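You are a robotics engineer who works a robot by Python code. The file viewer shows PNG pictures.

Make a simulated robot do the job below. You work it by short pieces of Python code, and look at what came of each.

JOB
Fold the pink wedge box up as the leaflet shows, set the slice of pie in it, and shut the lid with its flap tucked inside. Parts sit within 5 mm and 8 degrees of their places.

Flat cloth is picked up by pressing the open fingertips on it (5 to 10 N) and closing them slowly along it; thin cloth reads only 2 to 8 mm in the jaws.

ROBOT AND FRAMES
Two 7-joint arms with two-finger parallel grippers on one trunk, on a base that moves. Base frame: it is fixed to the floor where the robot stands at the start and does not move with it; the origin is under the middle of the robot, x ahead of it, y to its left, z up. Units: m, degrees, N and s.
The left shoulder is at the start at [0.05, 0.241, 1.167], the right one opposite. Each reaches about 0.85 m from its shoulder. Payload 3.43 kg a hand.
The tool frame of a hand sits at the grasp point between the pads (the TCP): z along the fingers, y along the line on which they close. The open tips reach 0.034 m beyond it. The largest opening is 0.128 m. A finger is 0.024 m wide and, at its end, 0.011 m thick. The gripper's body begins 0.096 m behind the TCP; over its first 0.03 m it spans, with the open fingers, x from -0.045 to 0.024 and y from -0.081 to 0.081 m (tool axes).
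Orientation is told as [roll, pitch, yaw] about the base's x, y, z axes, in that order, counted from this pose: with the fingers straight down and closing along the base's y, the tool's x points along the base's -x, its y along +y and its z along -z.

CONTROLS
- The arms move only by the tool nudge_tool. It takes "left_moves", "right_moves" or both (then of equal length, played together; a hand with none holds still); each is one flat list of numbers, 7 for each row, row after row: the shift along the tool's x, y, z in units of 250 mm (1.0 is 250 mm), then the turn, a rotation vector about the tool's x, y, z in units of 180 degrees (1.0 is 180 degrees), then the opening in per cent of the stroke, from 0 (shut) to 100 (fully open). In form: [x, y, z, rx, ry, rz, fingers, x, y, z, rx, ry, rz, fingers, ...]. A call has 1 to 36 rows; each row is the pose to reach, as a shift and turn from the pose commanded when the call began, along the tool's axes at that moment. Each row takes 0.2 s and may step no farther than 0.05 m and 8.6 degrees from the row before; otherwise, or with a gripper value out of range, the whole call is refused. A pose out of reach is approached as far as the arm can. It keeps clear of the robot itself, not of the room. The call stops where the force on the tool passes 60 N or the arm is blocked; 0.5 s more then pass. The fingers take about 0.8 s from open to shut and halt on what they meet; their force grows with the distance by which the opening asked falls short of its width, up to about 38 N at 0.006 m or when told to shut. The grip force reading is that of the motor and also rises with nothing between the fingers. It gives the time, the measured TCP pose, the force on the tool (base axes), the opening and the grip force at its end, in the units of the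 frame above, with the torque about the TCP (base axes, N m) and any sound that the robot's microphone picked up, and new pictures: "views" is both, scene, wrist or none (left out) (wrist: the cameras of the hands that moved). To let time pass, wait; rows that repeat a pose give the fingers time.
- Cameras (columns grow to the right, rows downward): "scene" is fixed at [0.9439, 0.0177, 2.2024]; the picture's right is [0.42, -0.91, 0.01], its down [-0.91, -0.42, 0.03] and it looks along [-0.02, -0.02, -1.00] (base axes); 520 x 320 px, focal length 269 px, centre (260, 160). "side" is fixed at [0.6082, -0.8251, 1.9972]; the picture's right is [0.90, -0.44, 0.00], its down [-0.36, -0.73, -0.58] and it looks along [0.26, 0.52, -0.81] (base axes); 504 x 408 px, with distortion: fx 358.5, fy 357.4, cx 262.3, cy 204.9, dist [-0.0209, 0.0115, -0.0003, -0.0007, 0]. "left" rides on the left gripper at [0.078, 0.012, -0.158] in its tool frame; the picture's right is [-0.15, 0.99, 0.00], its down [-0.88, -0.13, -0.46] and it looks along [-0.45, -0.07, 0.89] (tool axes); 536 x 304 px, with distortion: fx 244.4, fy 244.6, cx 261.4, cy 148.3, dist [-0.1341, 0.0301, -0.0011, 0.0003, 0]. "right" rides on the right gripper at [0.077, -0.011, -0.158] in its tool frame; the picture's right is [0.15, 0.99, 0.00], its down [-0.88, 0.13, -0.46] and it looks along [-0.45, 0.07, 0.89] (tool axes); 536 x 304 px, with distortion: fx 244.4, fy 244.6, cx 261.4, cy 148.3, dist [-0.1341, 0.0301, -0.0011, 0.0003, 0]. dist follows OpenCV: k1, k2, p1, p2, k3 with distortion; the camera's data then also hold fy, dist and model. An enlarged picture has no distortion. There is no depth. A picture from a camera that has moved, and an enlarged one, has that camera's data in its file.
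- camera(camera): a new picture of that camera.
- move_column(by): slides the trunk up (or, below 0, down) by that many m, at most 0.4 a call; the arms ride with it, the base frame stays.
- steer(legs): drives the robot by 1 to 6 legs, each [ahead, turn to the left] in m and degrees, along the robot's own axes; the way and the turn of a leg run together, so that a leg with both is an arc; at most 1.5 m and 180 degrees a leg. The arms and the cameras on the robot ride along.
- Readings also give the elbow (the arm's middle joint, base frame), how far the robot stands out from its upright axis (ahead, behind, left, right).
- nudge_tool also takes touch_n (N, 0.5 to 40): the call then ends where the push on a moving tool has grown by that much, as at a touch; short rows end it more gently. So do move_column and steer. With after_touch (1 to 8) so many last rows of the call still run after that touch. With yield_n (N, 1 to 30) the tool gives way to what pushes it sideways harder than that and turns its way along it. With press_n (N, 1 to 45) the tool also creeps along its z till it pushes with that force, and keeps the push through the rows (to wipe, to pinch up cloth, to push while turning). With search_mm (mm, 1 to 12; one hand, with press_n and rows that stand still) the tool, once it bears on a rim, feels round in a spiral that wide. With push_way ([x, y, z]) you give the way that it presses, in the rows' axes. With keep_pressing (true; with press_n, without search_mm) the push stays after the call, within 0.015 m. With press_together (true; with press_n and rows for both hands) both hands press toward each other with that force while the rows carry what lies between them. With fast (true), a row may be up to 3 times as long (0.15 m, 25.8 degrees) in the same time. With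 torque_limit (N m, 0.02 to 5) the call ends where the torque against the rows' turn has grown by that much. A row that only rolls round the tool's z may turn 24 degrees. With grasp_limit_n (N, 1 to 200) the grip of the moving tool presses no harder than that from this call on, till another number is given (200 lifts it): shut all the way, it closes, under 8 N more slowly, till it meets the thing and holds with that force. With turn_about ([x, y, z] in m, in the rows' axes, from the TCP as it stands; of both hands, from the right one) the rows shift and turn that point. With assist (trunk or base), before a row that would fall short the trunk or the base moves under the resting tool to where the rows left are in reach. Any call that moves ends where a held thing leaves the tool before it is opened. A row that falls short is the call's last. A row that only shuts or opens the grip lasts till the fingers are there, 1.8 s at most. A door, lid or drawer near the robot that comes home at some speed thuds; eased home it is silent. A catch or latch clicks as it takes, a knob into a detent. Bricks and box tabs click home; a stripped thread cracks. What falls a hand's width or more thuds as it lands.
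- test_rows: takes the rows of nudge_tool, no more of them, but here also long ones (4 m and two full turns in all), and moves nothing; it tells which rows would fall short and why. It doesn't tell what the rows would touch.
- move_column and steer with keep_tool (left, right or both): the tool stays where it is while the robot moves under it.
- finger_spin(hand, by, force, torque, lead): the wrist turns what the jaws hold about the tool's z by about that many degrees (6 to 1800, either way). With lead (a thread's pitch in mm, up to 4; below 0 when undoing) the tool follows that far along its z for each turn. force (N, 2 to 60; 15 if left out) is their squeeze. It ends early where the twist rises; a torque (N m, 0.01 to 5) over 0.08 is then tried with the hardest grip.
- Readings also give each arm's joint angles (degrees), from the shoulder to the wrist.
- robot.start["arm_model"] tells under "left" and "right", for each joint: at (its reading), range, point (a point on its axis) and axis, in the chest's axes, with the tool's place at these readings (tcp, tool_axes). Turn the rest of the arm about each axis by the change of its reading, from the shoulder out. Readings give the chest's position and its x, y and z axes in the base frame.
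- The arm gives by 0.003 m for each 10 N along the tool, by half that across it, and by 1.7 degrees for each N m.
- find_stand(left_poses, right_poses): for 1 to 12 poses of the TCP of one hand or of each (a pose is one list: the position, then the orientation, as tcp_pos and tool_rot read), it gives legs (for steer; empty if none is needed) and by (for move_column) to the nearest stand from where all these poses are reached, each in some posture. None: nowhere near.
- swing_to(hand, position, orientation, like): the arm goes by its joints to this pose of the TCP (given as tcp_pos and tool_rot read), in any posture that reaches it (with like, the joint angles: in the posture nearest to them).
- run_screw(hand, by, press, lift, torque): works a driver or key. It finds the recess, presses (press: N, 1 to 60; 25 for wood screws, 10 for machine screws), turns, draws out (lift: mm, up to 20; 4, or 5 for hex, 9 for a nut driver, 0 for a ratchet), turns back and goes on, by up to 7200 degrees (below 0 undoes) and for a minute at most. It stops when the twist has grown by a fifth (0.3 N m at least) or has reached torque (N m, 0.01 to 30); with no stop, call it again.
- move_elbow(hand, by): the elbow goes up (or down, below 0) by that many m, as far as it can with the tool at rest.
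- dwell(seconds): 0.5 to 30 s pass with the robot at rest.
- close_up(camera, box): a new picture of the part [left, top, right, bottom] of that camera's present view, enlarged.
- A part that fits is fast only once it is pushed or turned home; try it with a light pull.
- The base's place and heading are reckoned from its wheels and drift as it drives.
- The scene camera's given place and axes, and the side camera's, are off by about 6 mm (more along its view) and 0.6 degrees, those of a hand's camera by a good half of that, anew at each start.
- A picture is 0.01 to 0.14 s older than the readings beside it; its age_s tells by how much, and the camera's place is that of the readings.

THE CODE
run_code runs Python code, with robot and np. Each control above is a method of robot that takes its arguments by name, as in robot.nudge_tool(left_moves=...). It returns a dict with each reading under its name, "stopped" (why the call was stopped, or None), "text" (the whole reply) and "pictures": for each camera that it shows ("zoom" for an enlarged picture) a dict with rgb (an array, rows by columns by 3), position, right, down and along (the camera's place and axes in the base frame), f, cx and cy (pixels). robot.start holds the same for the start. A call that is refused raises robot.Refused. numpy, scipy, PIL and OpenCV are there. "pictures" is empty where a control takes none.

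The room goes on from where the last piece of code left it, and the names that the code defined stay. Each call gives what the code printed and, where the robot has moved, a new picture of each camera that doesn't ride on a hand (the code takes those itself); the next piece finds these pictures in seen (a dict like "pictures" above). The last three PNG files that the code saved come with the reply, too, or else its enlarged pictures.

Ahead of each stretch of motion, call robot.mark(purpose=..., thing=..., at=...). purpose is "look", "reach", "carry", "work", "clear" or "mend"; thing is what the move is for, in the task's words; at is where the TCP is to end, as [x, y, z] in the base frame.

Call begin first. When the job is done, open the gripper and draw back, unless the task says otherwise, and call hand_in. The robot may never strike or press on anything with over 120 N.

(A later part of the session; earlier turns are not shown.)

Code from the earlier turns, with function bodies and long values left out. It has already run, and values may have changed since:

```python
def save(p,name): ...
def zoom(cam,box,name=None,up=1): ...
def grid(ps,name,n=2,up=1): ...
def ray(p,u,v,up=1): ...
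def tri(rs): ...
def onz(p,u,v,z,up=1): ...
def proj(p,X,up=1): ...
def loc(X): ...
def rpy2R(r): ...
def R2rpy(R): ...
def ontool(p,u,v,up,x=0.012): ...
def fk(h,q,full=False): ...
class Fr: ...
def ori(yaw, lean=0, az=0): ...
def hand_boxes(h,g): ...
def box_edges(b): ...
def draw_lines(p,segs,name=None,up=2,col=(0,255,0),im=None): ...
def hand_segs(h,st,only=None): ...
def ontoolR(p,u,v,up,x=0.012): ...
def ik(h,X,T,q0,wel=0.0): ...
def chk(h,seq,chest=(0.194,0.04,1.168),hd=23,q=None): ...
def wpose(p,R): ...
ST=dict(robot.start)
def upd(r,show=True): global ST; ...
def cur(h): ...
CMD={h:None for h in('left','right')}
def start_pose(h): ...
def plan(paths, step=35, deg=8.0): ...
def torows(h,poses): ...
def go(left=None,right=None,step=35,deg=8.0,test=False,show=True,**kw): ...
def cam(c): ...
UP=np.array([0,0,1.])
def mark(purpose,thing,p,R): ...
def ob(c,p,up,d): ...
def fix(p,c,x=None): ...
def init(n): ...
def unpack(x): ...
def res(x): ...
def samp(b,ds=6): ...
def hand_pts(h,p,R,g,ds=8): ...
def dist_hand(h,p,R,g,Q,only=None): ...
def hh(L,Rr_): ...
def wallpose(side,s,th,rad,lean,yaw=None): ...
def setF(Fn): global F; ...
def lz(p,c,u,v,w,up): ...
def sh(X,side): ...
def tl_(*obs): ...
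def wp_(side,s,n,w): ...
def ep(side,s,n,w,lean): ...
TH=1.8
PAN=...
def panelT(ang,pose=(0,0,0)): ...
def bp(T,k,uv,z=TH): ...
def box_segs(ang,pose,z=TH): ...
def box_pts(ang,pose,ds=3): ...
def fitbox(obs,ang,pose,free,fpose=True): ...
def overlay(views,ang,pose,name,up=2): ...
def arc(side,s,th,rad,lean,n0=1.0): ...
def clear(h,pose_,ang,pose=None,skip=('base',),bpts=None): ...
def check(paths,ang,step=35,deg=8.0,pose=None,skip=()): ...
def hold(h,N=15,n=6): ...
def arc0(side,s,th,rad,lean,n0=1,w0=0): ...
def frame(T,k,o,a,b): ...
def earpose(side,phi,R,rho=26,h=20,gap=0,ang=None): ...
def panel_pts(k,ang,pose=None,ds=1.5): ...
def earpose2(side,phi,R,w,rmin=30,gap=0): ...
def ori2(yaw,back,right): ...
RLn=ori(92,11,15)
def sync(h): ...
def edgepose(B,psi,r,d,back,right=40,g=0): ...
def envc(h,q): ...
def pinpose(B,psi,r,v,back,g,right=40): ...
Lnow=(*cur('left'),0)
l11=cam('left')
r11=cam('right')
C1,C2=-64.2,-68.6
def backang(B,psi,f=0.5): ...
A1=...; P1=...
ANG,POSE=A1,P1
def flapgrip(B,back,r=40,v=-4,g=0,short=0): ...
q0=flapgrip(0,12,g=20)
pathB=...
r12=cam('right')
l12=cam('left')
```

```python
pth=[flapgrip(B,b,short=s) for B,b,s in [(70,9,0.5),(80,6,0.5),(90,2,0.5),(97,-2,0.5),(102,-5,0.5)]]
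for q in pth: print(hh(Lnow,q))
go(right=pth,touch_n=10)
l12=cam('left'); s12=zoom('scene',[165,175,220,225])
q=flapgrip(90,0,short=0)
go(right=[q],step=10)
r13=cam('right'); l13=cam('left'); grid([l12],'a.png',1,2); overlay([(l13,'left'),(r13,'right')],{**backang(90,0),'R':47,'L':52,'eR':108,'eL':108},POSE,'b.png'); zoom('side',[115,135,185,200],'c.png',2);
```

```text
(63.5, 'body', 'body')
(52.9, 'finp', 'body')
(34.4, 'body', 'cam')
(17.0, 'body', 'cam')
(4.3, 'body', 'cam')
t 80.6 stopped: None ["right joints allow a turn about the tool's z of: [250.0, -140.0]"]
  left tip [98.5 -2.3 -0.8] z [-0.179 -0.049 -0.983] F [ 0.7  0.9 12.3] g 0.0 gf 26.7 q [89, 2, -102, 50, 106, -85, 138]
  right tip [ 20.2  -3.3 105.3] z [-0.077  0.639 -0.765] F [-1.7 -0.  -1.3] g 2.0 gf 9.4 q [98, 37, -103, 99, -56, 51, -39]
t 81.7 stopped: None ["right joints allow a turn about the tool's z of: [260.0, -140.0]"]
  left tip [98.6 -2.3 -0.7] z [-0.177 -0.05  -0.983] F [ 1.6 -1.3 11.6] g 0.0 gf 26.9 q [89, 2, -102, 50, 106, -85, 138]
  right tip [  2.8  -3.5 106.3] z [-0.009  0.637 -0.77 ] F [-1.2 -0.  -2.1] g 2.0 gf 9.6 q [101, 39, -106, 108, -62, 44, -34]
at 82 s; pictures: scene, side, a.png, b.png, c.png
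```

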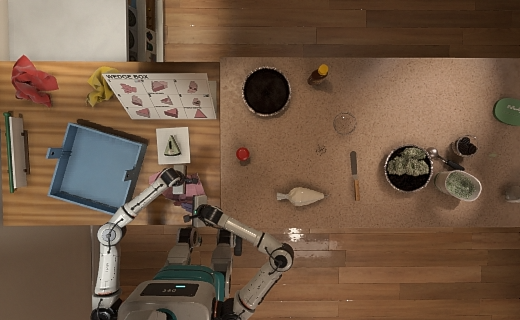

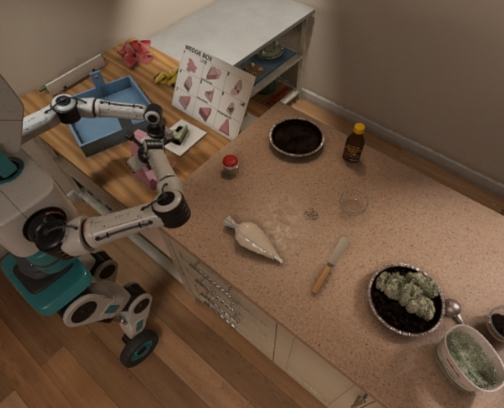

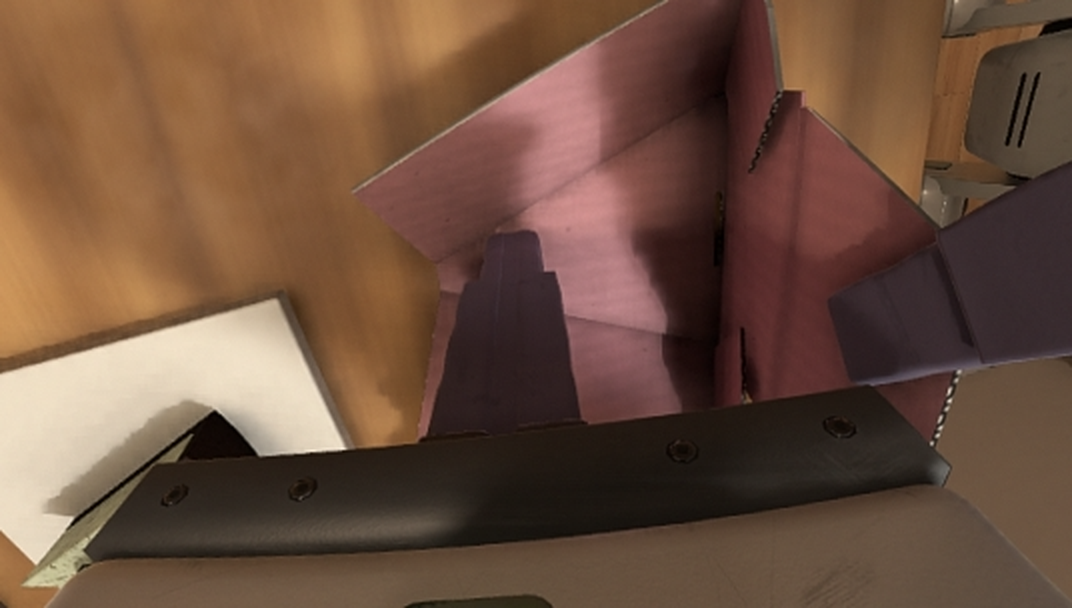

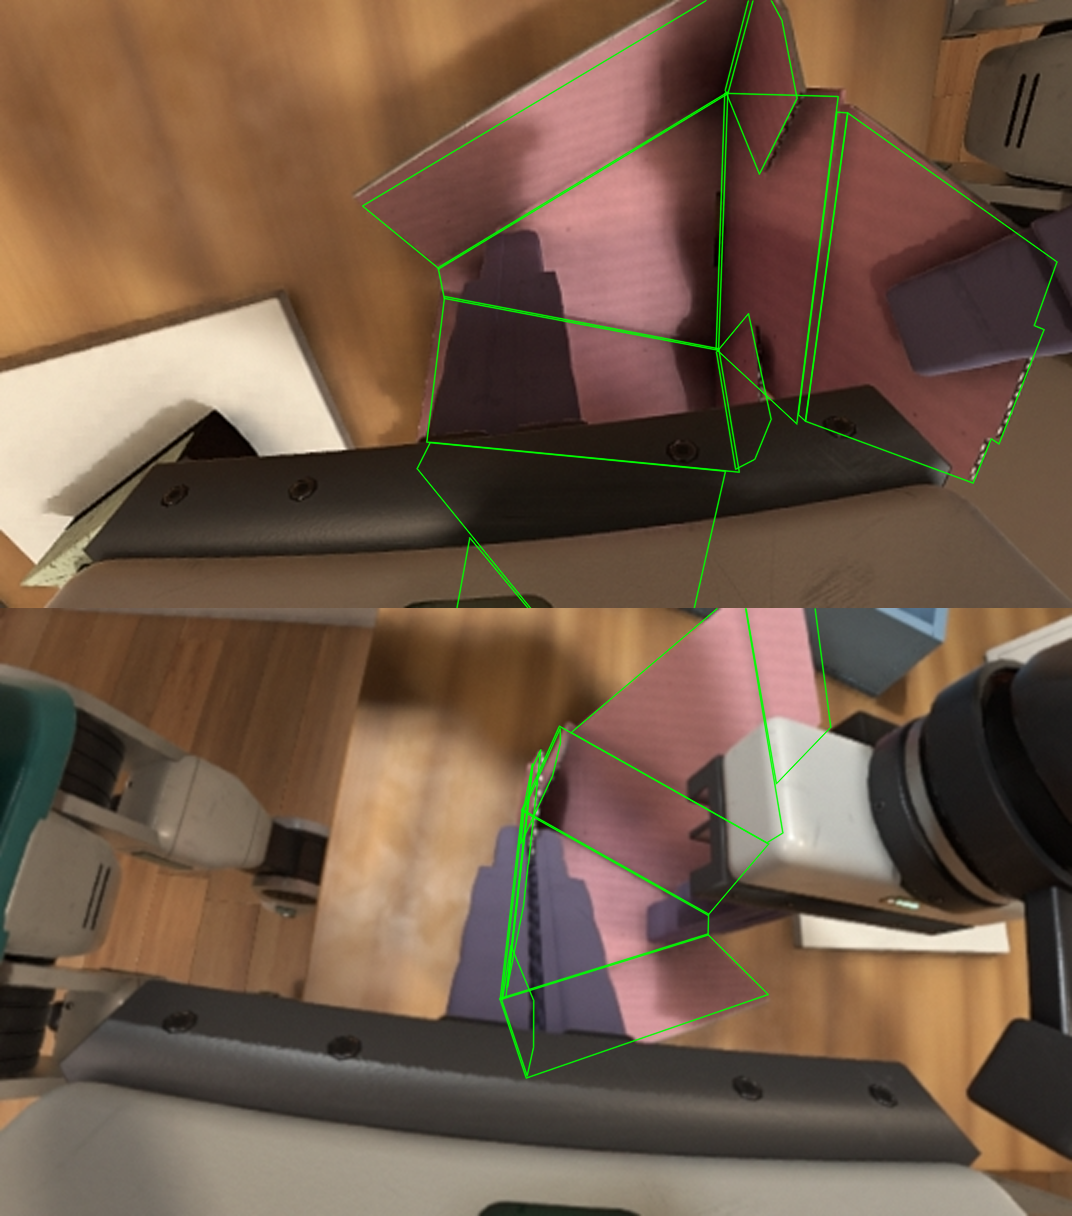

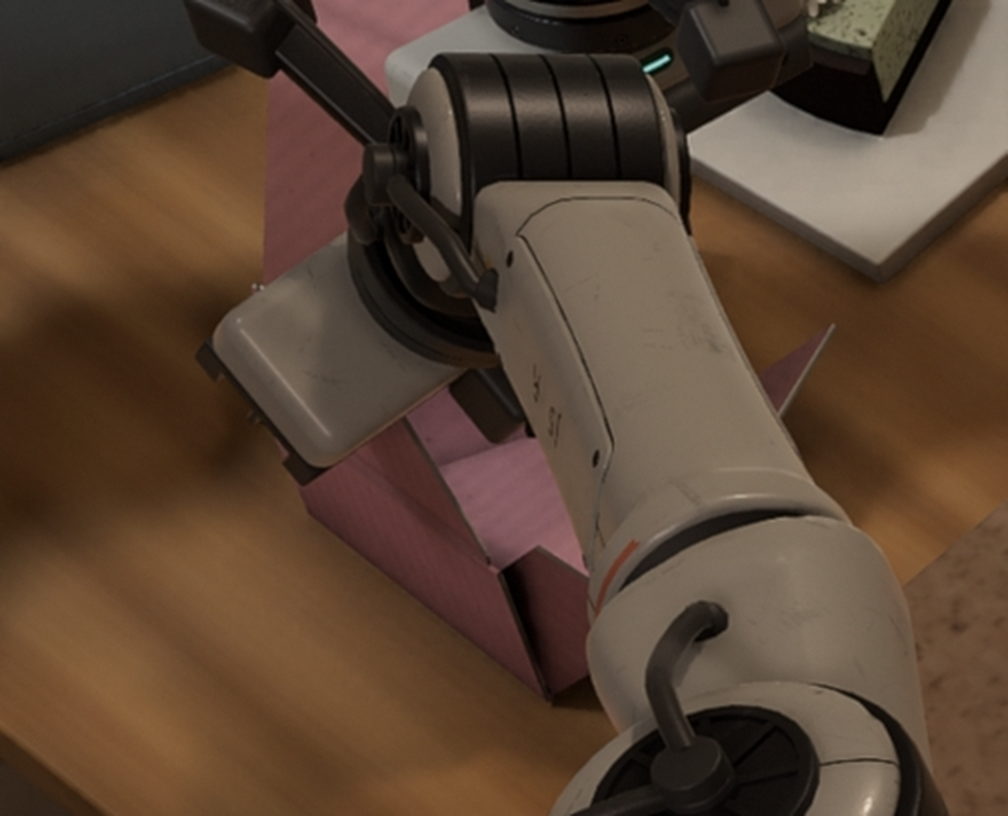

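```python
Rv=ori2(-90,0,40); p0=CMD['right'][0]
mark('work','hold the back wall upright',(2,8,50),Rv)
go(right=[(p0,Rv,7)],show=False)
go(right=[((2.5,8,50),Rv,7,14)])
print(ST['right_moment'])
l13=cam('left'); overlay([(l13,'left')],{**backang(90,0),'R':42,'L':55,'eR':108,'eL':104},POSE,'a.png')
if np.linalg.norm(ST['right_force'])<5:
    go(right=[((2.2,8,50),Rv,0)],grasp_limit_n=14)
    l13=cam('left'); r13=cam('right'); overlay([(l13,'left'),(r13,'right')],{**backang(90,0),'R':42,'L':55,'eR':108,'eL':104},POSE,'b.png')
    s13=zoom('scene',[145,160,225,225]); overlay([(s13,'scene')],{**backang(90,0),'R':42,'L':55,'eR':108,'eL':104},POSE,'c.png',2.4)
```

```text
t 84.6 stopped: None ["right joints allow a turn about the tool's z of: [260.0, -140.0]"]
  left tip [98.6 -1.8 -0.7] z [-0.179 -0.046 -0.983] F [-0.7  3.5 12.2] g 0.0 gf 27.3 q [89, 2, -102, 50, 106, -85, 138]
  right tip [-0.2  6.9 47.3] z [-0.016  0.641 -0.767] F [-4.1 -2.6  1. ] g 11.5 gf 7.0 q [96, 36, -110, 106, -66, 38, -35]
[-0.2, 0.18, 0.0]
t 85.0 stopped: None ["right joints allow a turn about the tool's z of: [260.0, -140.0]"]
  left tip [98.7 -1.8 -0.7] z [-0.179 -0.046 -0.983] F [ 0.7  2.3 12.4] g 0.0 gf 26.5 q [89, 2, -102, 50, 106, -85, 138]
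  right tip [ 1.6  6.6 47.3] z [-0.015  0.639 -0.769] F [-4.1 -3.5  1.5] g 11.1 gf 12.9 q [96, 36, -110, 106, -67, 38, -35]
at 85 s; pictures: scene, side, a.png, b.png, c.png
```

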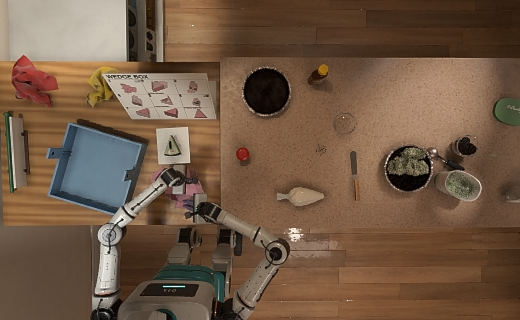

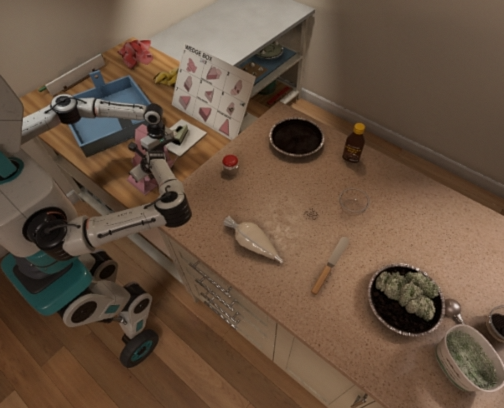

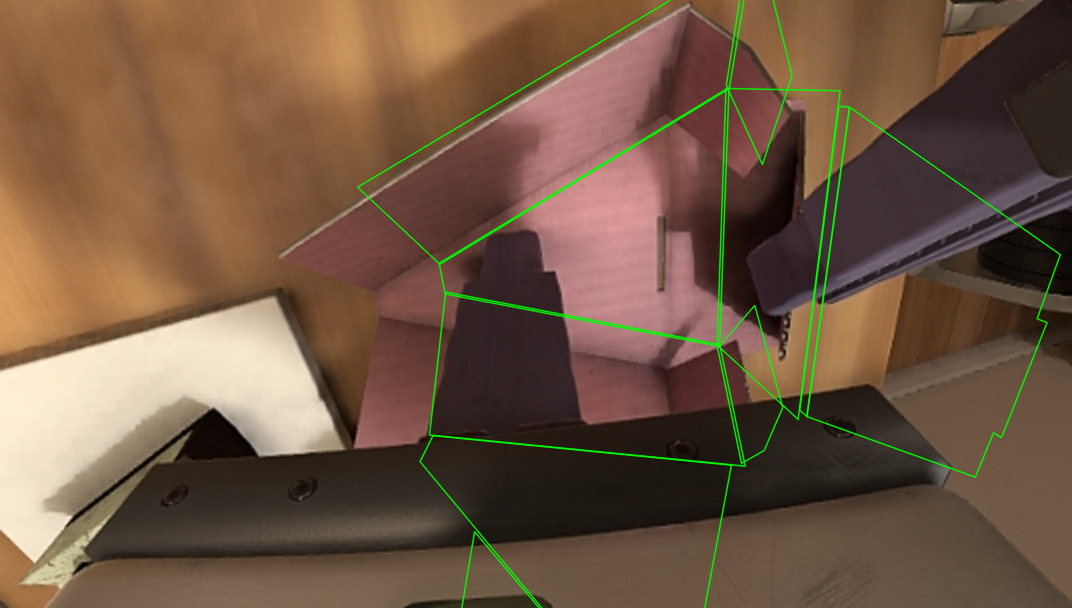

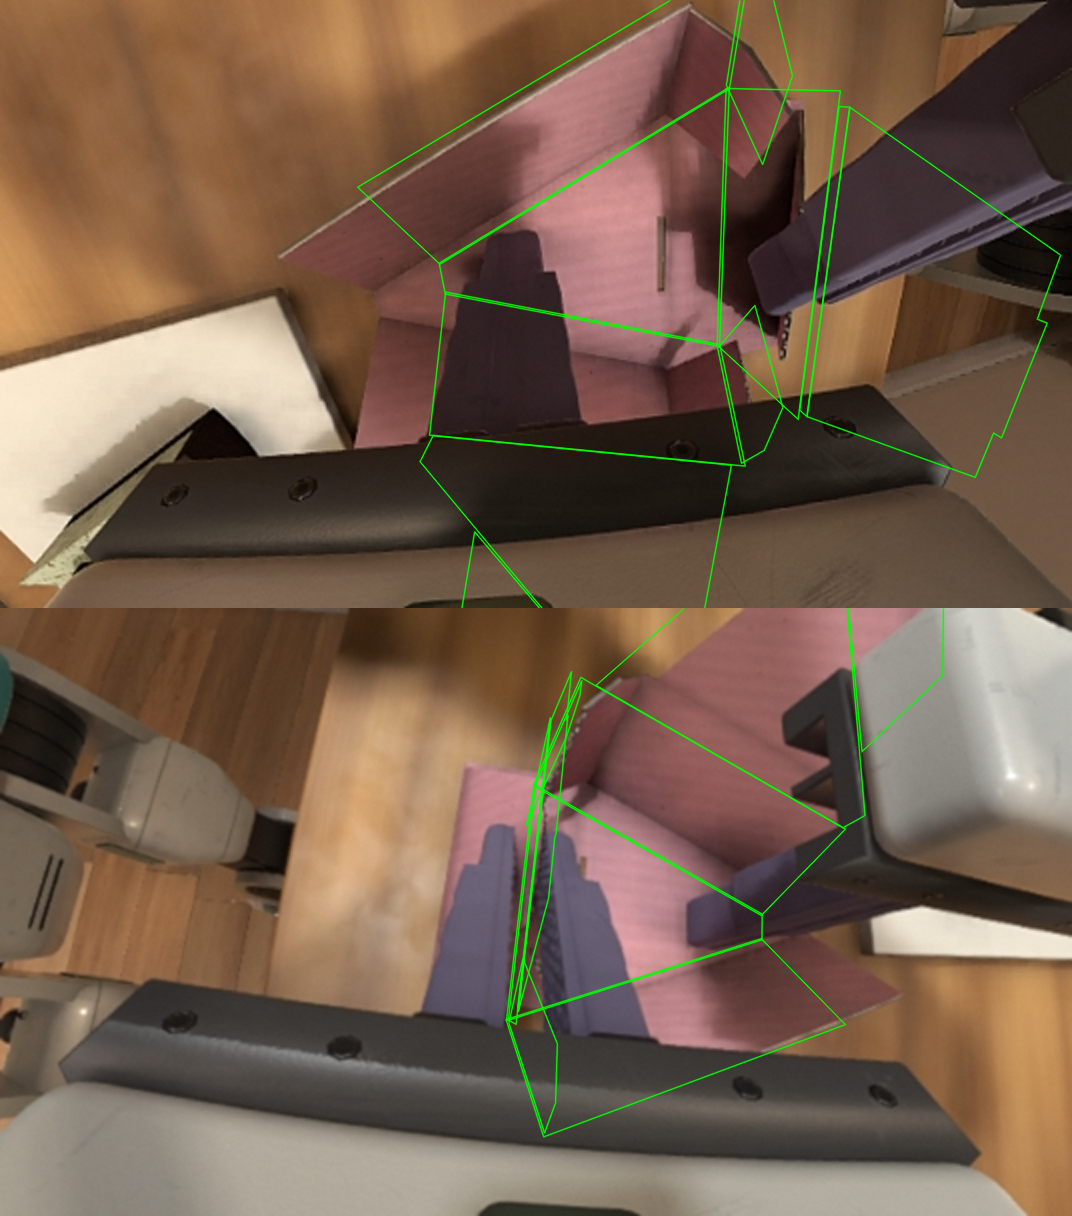

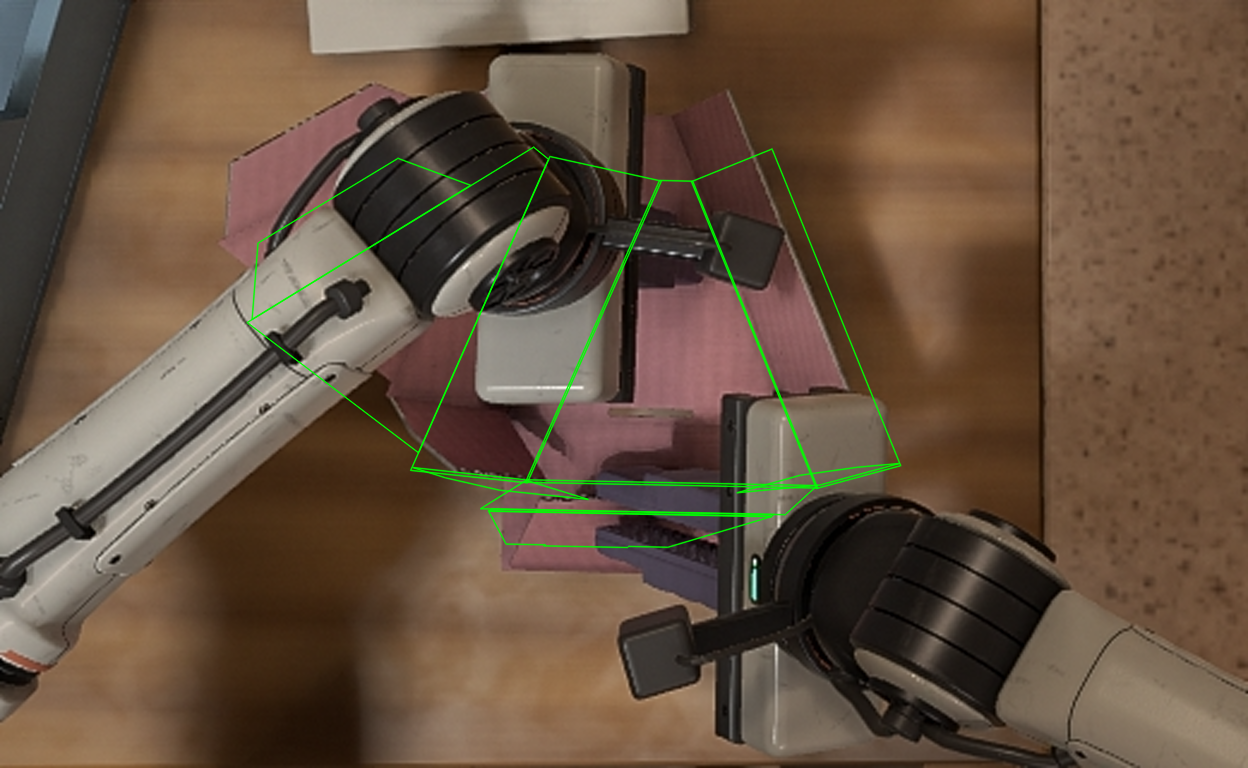

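```python
A1,P1=fitbox([(r13,'right',2,'B',(-65,61.6),(466,764-608)),(l13,'left',2,'base',(0,62),(667,368)),(l13,'left',2,'base',(0,-62),(668,115)),(l13,'left',2,'base',(130,-7),(374,290)),(l13,'left',2,'base',(130,7),(381,316)),(l13,'left',2,'R',(154.4,-64.7),(279,257)),(l13,'left',2,'R',(24.4,-119.7),(690,8)),(r13,'right',2,'R',(154.4,-64.7),(902,993-608)),(r13,'right',2,'L',(24.2,119.2),(640,676-608)),(l13,'left',2,'eR',(-36.8,-79.3),(745,177)),(l13,'left',2,'eL',(-36.8,79.3),(738,340)),(l13,'left',2,'in',(-132,31),(779,358)),
 (s13,'scene',2.4,'lid',(113,195),(220,242)),(s13,'scene',2.4,'L',(24.2,119.2),(387,393)),(s13,'scene',2.4,'flap',(168.9,134.4),(375,84)),(s13,'scene',2.4,'R',(154.4,-64.7),(727,91))],{**backang(10,110),'R':45,'L':55},(30,9,0),['B','in','R','L','eR','eL','lid'])
ANG,POSE=A1,P1
q0=flapgrip(20,12,g=24); print(q0[0])
sync('right')
mark('mend','back flap',*q0[:2])
go(right=[(None,None,24)],show=False)
go(right=[((-18,6,56),ori2(-90,6,40),26),(q0[0],q0[1],26)],step=14)
r12=cam('right'); l12=cam('left'); overlay([(l12,'left'),(r12,'right')],backang(20,58),POSE,'a.png')
```

```text
{'R': 52.5, 'L': 58.7, 'eL': 66.4, 'eR': 75.1, 'B': -0.6, 'strip': 55.0, 'in': 75.3, 'lid': -8.7} [30.9  8.1 -0.1] res 3.1
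[-40.6758   4.1522  65.3043]
t 88.1 stopped: None ["right joints allow a turn about the tool's z of: [180.0, -240.0]"]
  left tip [98.8 -1.9 -0.7] z [-0.177 -0.046 -0.983] F [ 1.1  1.7 10.9] g 0.0 gf 26.8 q [89, 2, -102, 50, 106, -85, 138]
  right tip [-39.4   5.   66.8] z [ 0.155  0.643 -0.75 ] F [-0.2  0.5 -1.2] g 27.3 gf 0.1 q [107, 39, -120, 126, -100, 26, -4]
at 88 s; pictures: scene, side, a.png
```

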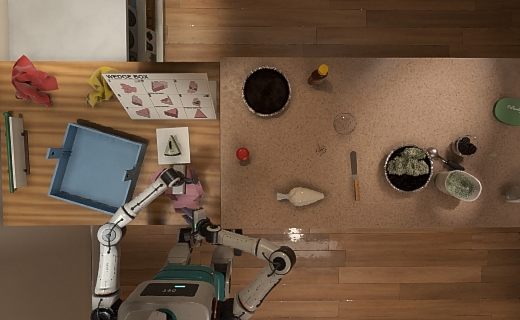

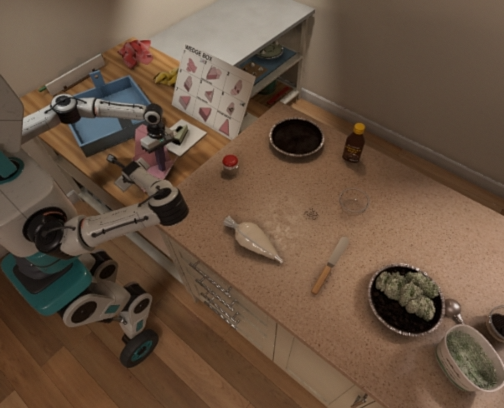

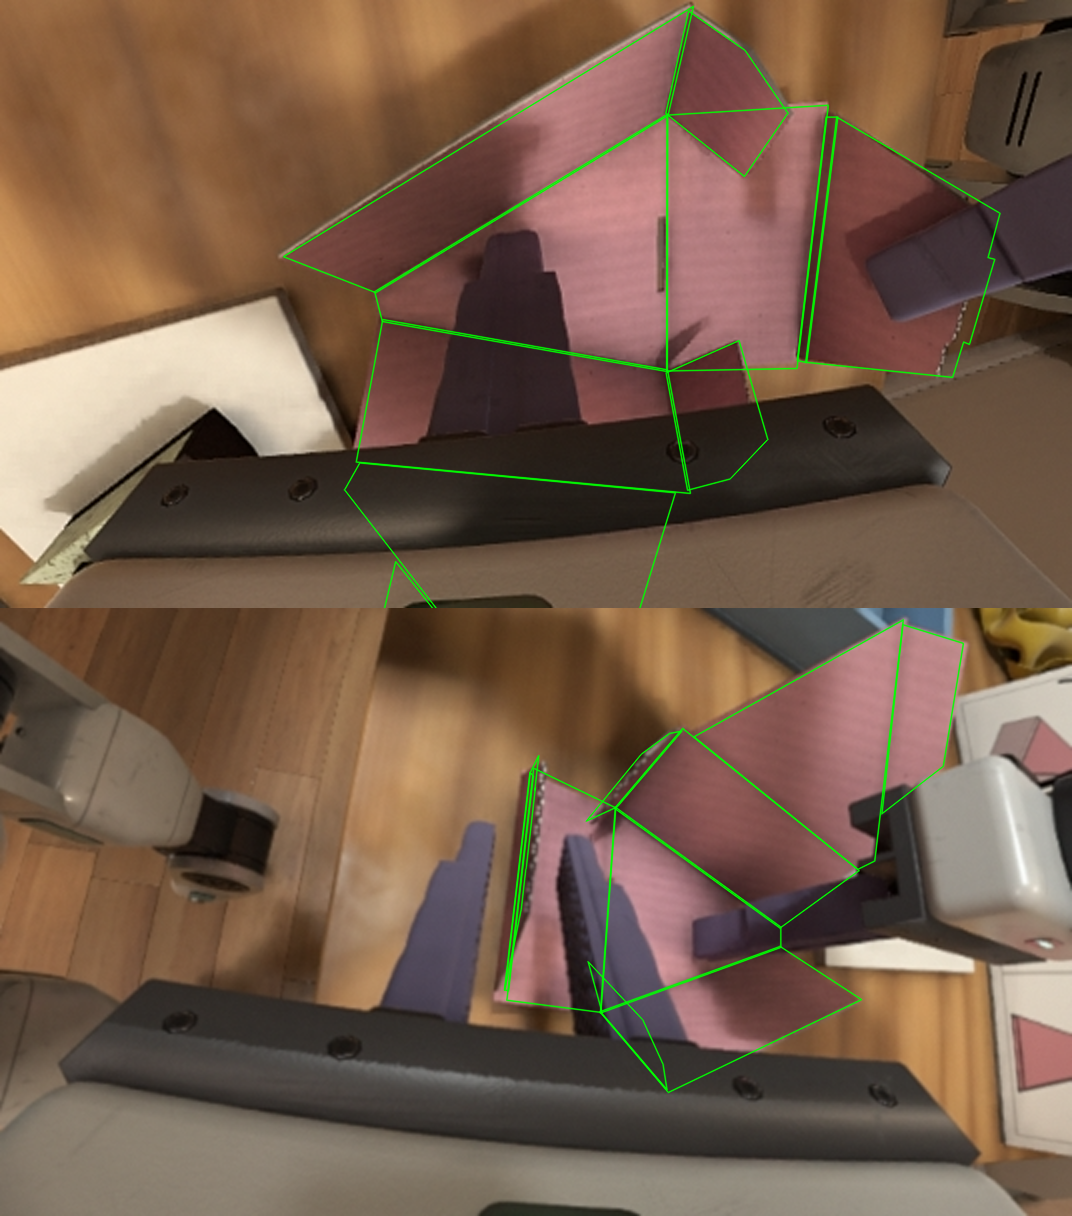

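```python
A1,_=fitbox([(r12,'right',2,'B',(-65,-61.6),(494,1001-608)),(l12,'left',2,'B',(-65,-61.6),(828,103)),(l12,'left',2,'in',(-132,31),(937,376)),(r12,'right',2,'in',(-132,31),(545,762-608))],backang(17,62),POSE,['B','in'],False)
q0=flapgrip(A1['B'],12); print(q0[0])
go(right=[(q0[0],q0[1],0)],grasp_limit_n=15)
d=np.array([-63,-7,0.]); pl0,Rl0=CMD['left']
pLn=np.array([96+POSE[0]-2+d[0],POSE[1]+d[1],1.5])
mark('mend','pink wedge box',q0[0]+d,q0[1])
Lp=[((96,-2.3,7),RLn,0),(pLn+UP*6,RLn,0)]; Rp=[(q0[0],q0[1],0),(q0[0]+d,q0[1],0)]
if go(Lp,Rp,step=14,test=True).startswith('every'):
    go(Lp,Rp,step=14)
    POSE=(POSE[0]+d[0],POSE[1]+d[1],POSE[2]); ANG=backang(A1['B'],78-A1['B'])
    r12=cam('right'); l12=cam('left'); overlay([(l12,'left'),(r12,'right')],ANG,POSE,'a.png')
```

```text
{'R': 52.5, 'L': 58.7, 'eL': 66.4, 'eR': 75.1, 'B': 16.1, 'strip': 31.0, 'in': 35.9, 'lid': -8.7} [30.9  8.1 -0.1] res 3.7
[-42.1513   4.1535  61.016 ]
t 89.2 stopped: None ["right joints allow a turn about the tool's z of: [180.0, -240.0]"]
  left tip [98.7 -2.  -0.7] z [-0.177 -0.046 -0.983] F [ 0.4  2.1 11.7] g 0.0 gf 26.9 q [89, 2, -102, 50, 106, -85, 138]
  right tip [-40.6   5.3  62.9] z [ 0.156  0.643 -0.75 ] F [1.2 0.3 0.5] g 6.3 gf 0.1 q [106, 39, -120, 126, -102, 26, -2]
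6 rows: every row is in reach
t 91.5 stopped: None ["left joints allow a turn about the tool's z of: [320.0, -30.0]", "right joints allow a turn about the tool's z of: [210.0, -240.0]"]
  left tip [61.   0.   5.9] z [-0.185 -0.052 -0.981] F [ 0.5 -0.7 -0.5] g 0.0 gf 27.2 q [90, 8, -101, 65, 106, -84, 147]
  right tip [-102.6   -0.6   61. ] z [ 0.156  0.643 -0.75 ] F [ 0.1 -0.6 -0.1] g 1.4 gf 18.4 q [102, 44, -117, 139, -121, 33, 15]
at 92 s; pictures: scene, side, a.png
```

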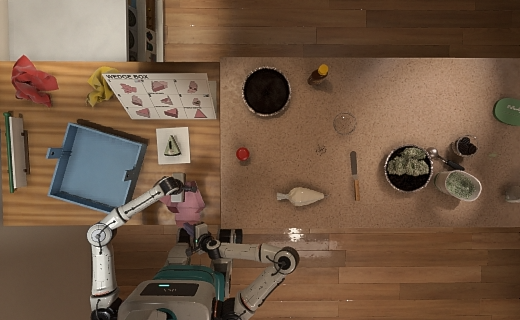

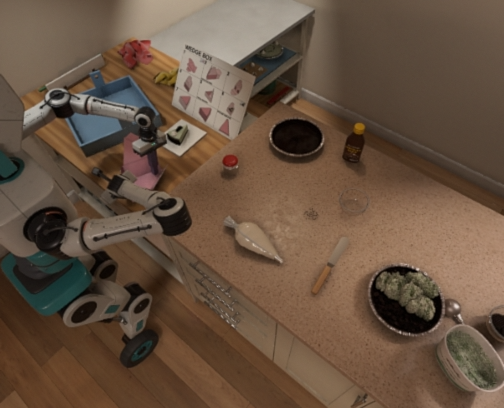

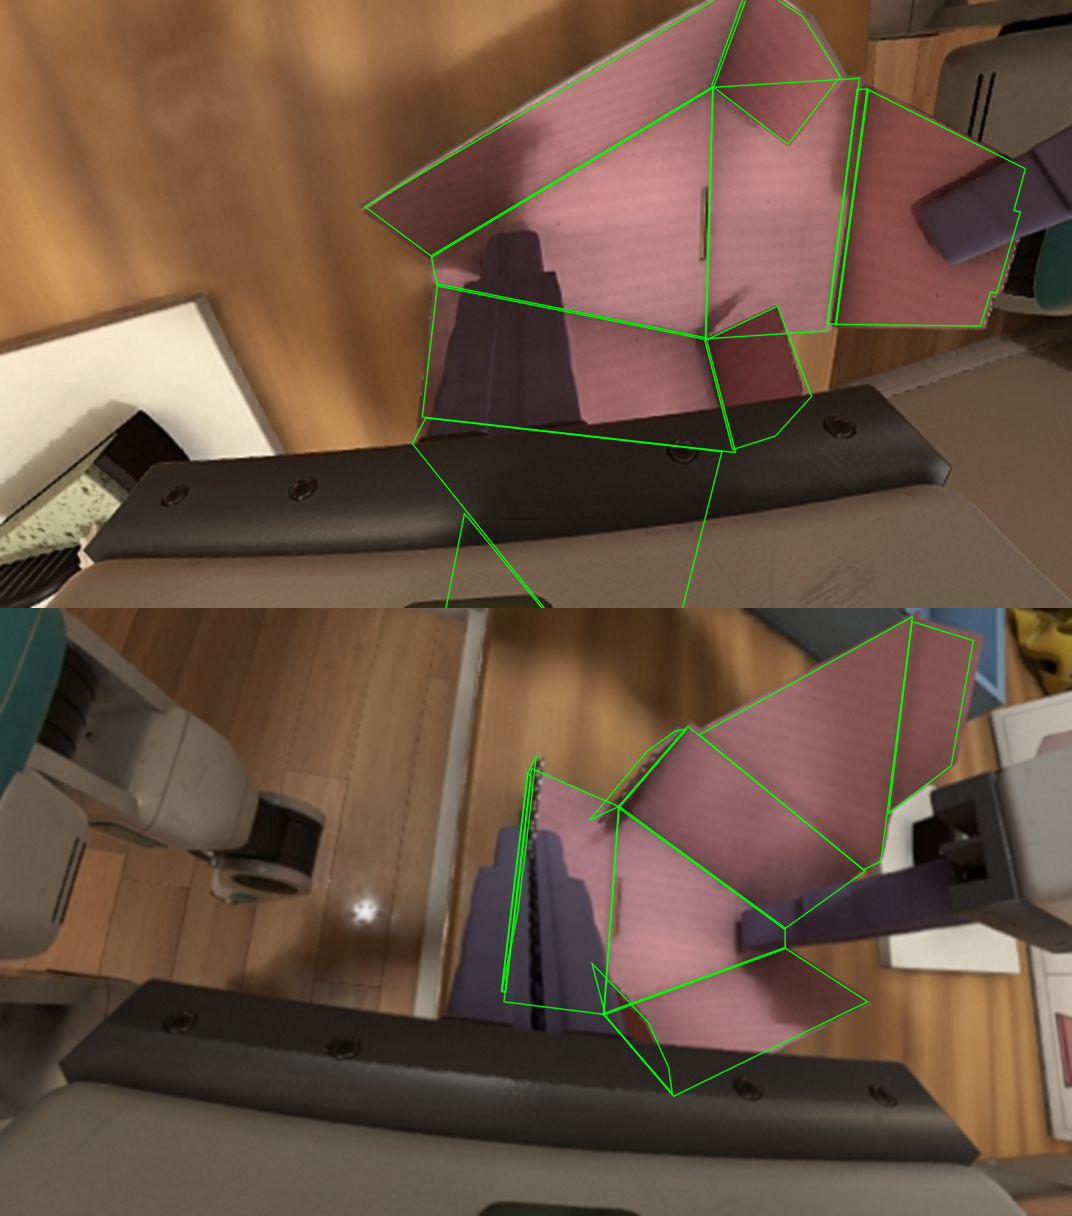

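```python
A1,P1=fitbox([(l12,'left',2,'B',(-65,-61.6),(859,78)),(l12,'left',2,'B',(-65,61.6),(831,329)),(l12,'left',2,'in',(-132,31),(984,328)),(r12,'right',2,'in',(-132,31),(544,759-608)),(l12,'left',2,'base',(0,62),(706,339)),(l12,'left',2,'base',(0,-62),(714,87)),(l12,'left',2,'base',(130,-7),(431,255)),(r12,'right',2,'base',(0,62),(620,805-608))],ANG,POSE,['B','in'])
POSE=P1; T=panelT(A1,POSE); gl=T['in'][0].T@(cur('right')[0]-T['in'][1]); print(gl); rG=C2-gl[0]; vG=gl[1]
sync('right')
mark('work','hold the floor of the box down',pLn,RLn)
hold('left',15,4)
pth=[flapgrip(B,b,r=rG,v=vG,short=s) for B,b,s in [(27,12,0),(38,12,0),(49,12,0.5),(60,11,0.5),(70,9,0.5),(80,5,0.5),(90,0,0.5)]]
Lnow=(*cur('left'),0); print(hh(Lnow,pth[-1]))
mark('work','fold the back wall up',*pth[-1][:2])
go(right=pth)
r13=cam('right'); l13=cam('left'); overlay([(l13,'left'),(r13,'right')],{**backang(90,0),'R':44,'L':53,'eR':106,'eL':104},POSE,'b.png')
```

```text
{'R': 52.5, 'L': 58.7, 'eL': 66.4, 'eR': 75.1, 'B': 17.7, 'strip': 31.0, 'in': 31.0, 'lid': -8.7} [-32.    0.8   0.3] res 1.9
[-106.4252   -1.0032    1.156 ]
t 92.5 stopped: None ["left joints allow a turn about the tool's z of: [320.0, -30.0]"]
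  left tip [61.4 -0.2 -0.4] z [-0.184 -0.048 -0.982] F [-0.9  1.6 14.1] g 0.0 gf 26.3 q [90, 8, -101, 65, 105, -83, 147]
  right tip [-102.7   -0.5   61.1] z [ 0.161  0.644 -0.748] F [ 1.6 -0.4 -0.4] g 1.4 gf 18.5 q [102, 44, -117, 139, -121, 33, 15]
(28.1, 'body', 'cam')
t 94.3 stopped: None ["right joints allow a turn about the tool's z of: [250.0, -150.0]"]
  left tip [61.6 -0.5 -0.4] z [-0.184 -0.05  -0.982] F [-0.4  0.7 13.8] g 0.0 gf 26.3 q [90, 8, -101, 65, 105, -83, 146]
  right tip [-35.   -0.3 107.1] z [-0.01   0.639 -0.769] F [-0.8 -1.8 -2.6] g 1.4 gf 18.7 q [106, 41, -110, 116, -65, 40, -28]
at 94 s; pictures: scene, side, b.png
```

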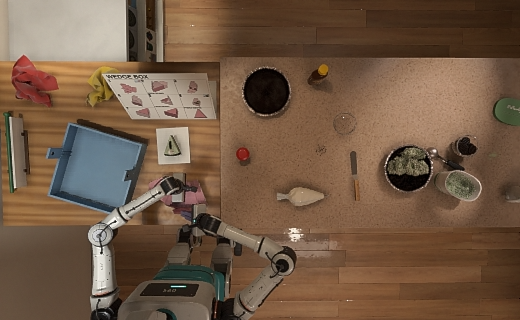

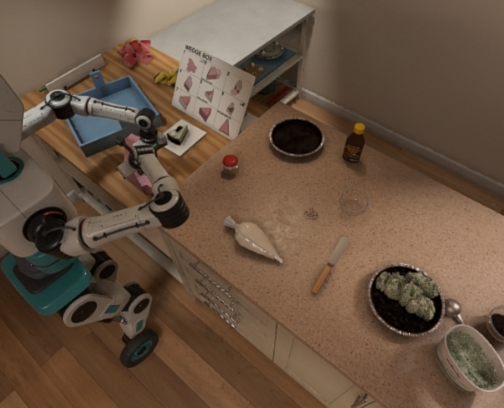

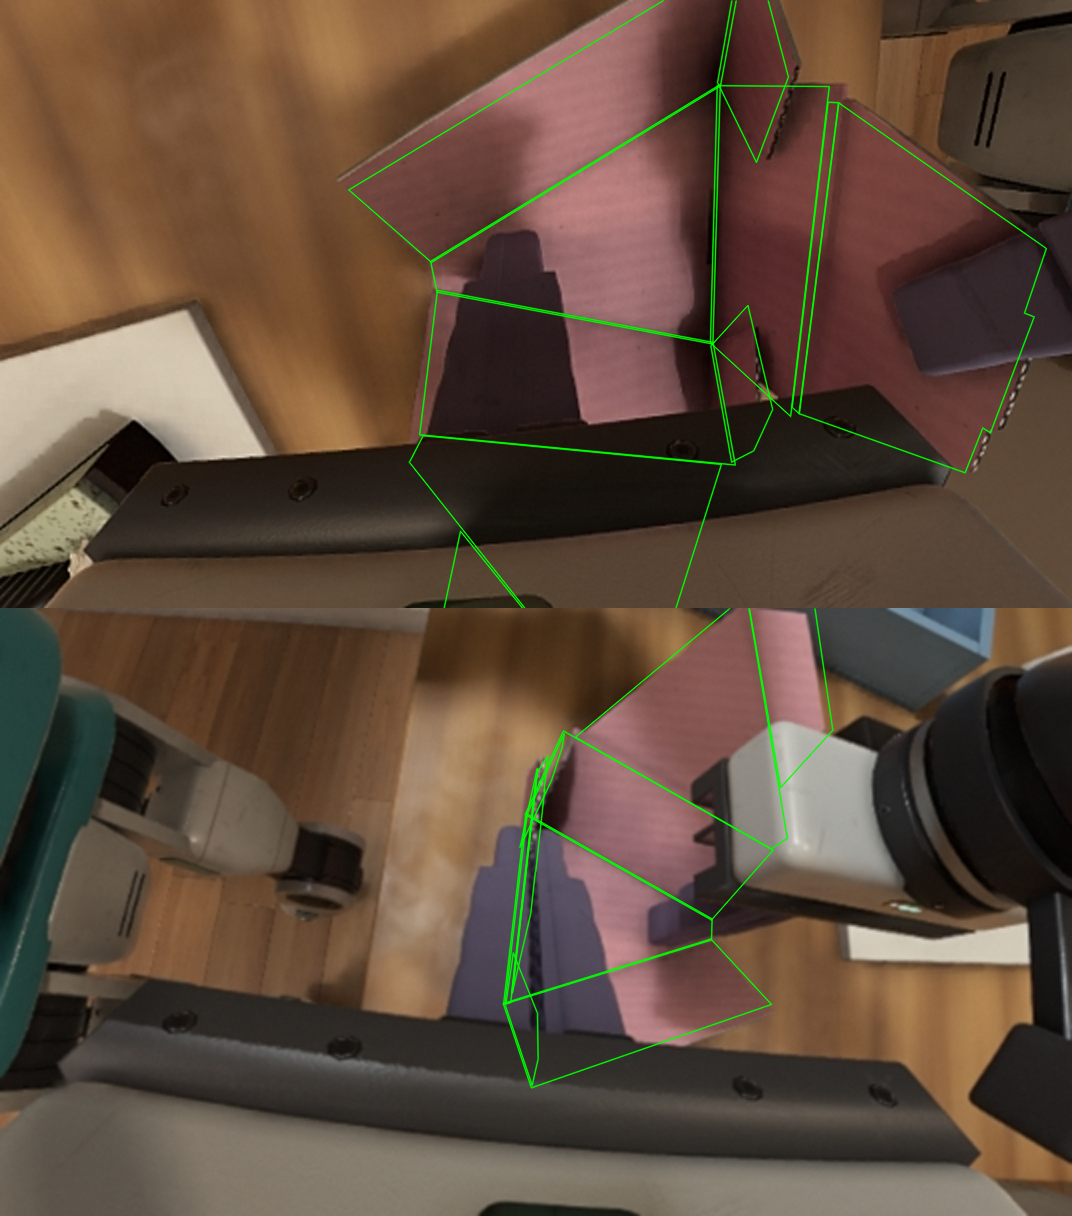

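```python
p,R=CMD['right']; print(p)
mark('work','hold the back wall upright',p+[3,0,-2],R)
r=go(right=[(p+[1.5,0,0],R,0)]+[(p+[3,0,0],R,0)]*3,press_n=6,push_way=[float(x) for x in R.T@(-UP)],keep_pressing=True)
CMD['right']=(np.array([p[0]+3,p[1],cur('right')[0][2]-2.5]),R)
r13=cam('right'); l13=cam('left'); s13=zoom('scene',[145,160,225,225]); A={**backang(90,0),'R':39,'L':52,'eR':106,'eL':104}
overlay([(l13,'left'),(r13,'right')],A,POSE,'b.png'); overlay([(s13,'scene')],A,POSE,'c.png',2.4)
```

```text
[-32.0222  -0.2291 106.8252]
t 95.4 stopped: None ["right joints allow a turn about the tool's z of: [260.0, -150.0]"]
  left tip [61.7 -0.4 -0.5] z [-0.182 -0.048 -0.982] F [-1.8  2.1 15.3] g 0.0 gf 26.8 q [90, 8, -101, 64, 105, -83, 146]
  right tip [-29.4  -1.  106.5] z [-0.004  0.645 -0.764] F [-0.7 -4.9  5.7] g 1.4 gf 18.2 q [105, 41, -110, 116, -65, 39, -28]
at 95 s; pictures: scene, side, b.png, c.png
```

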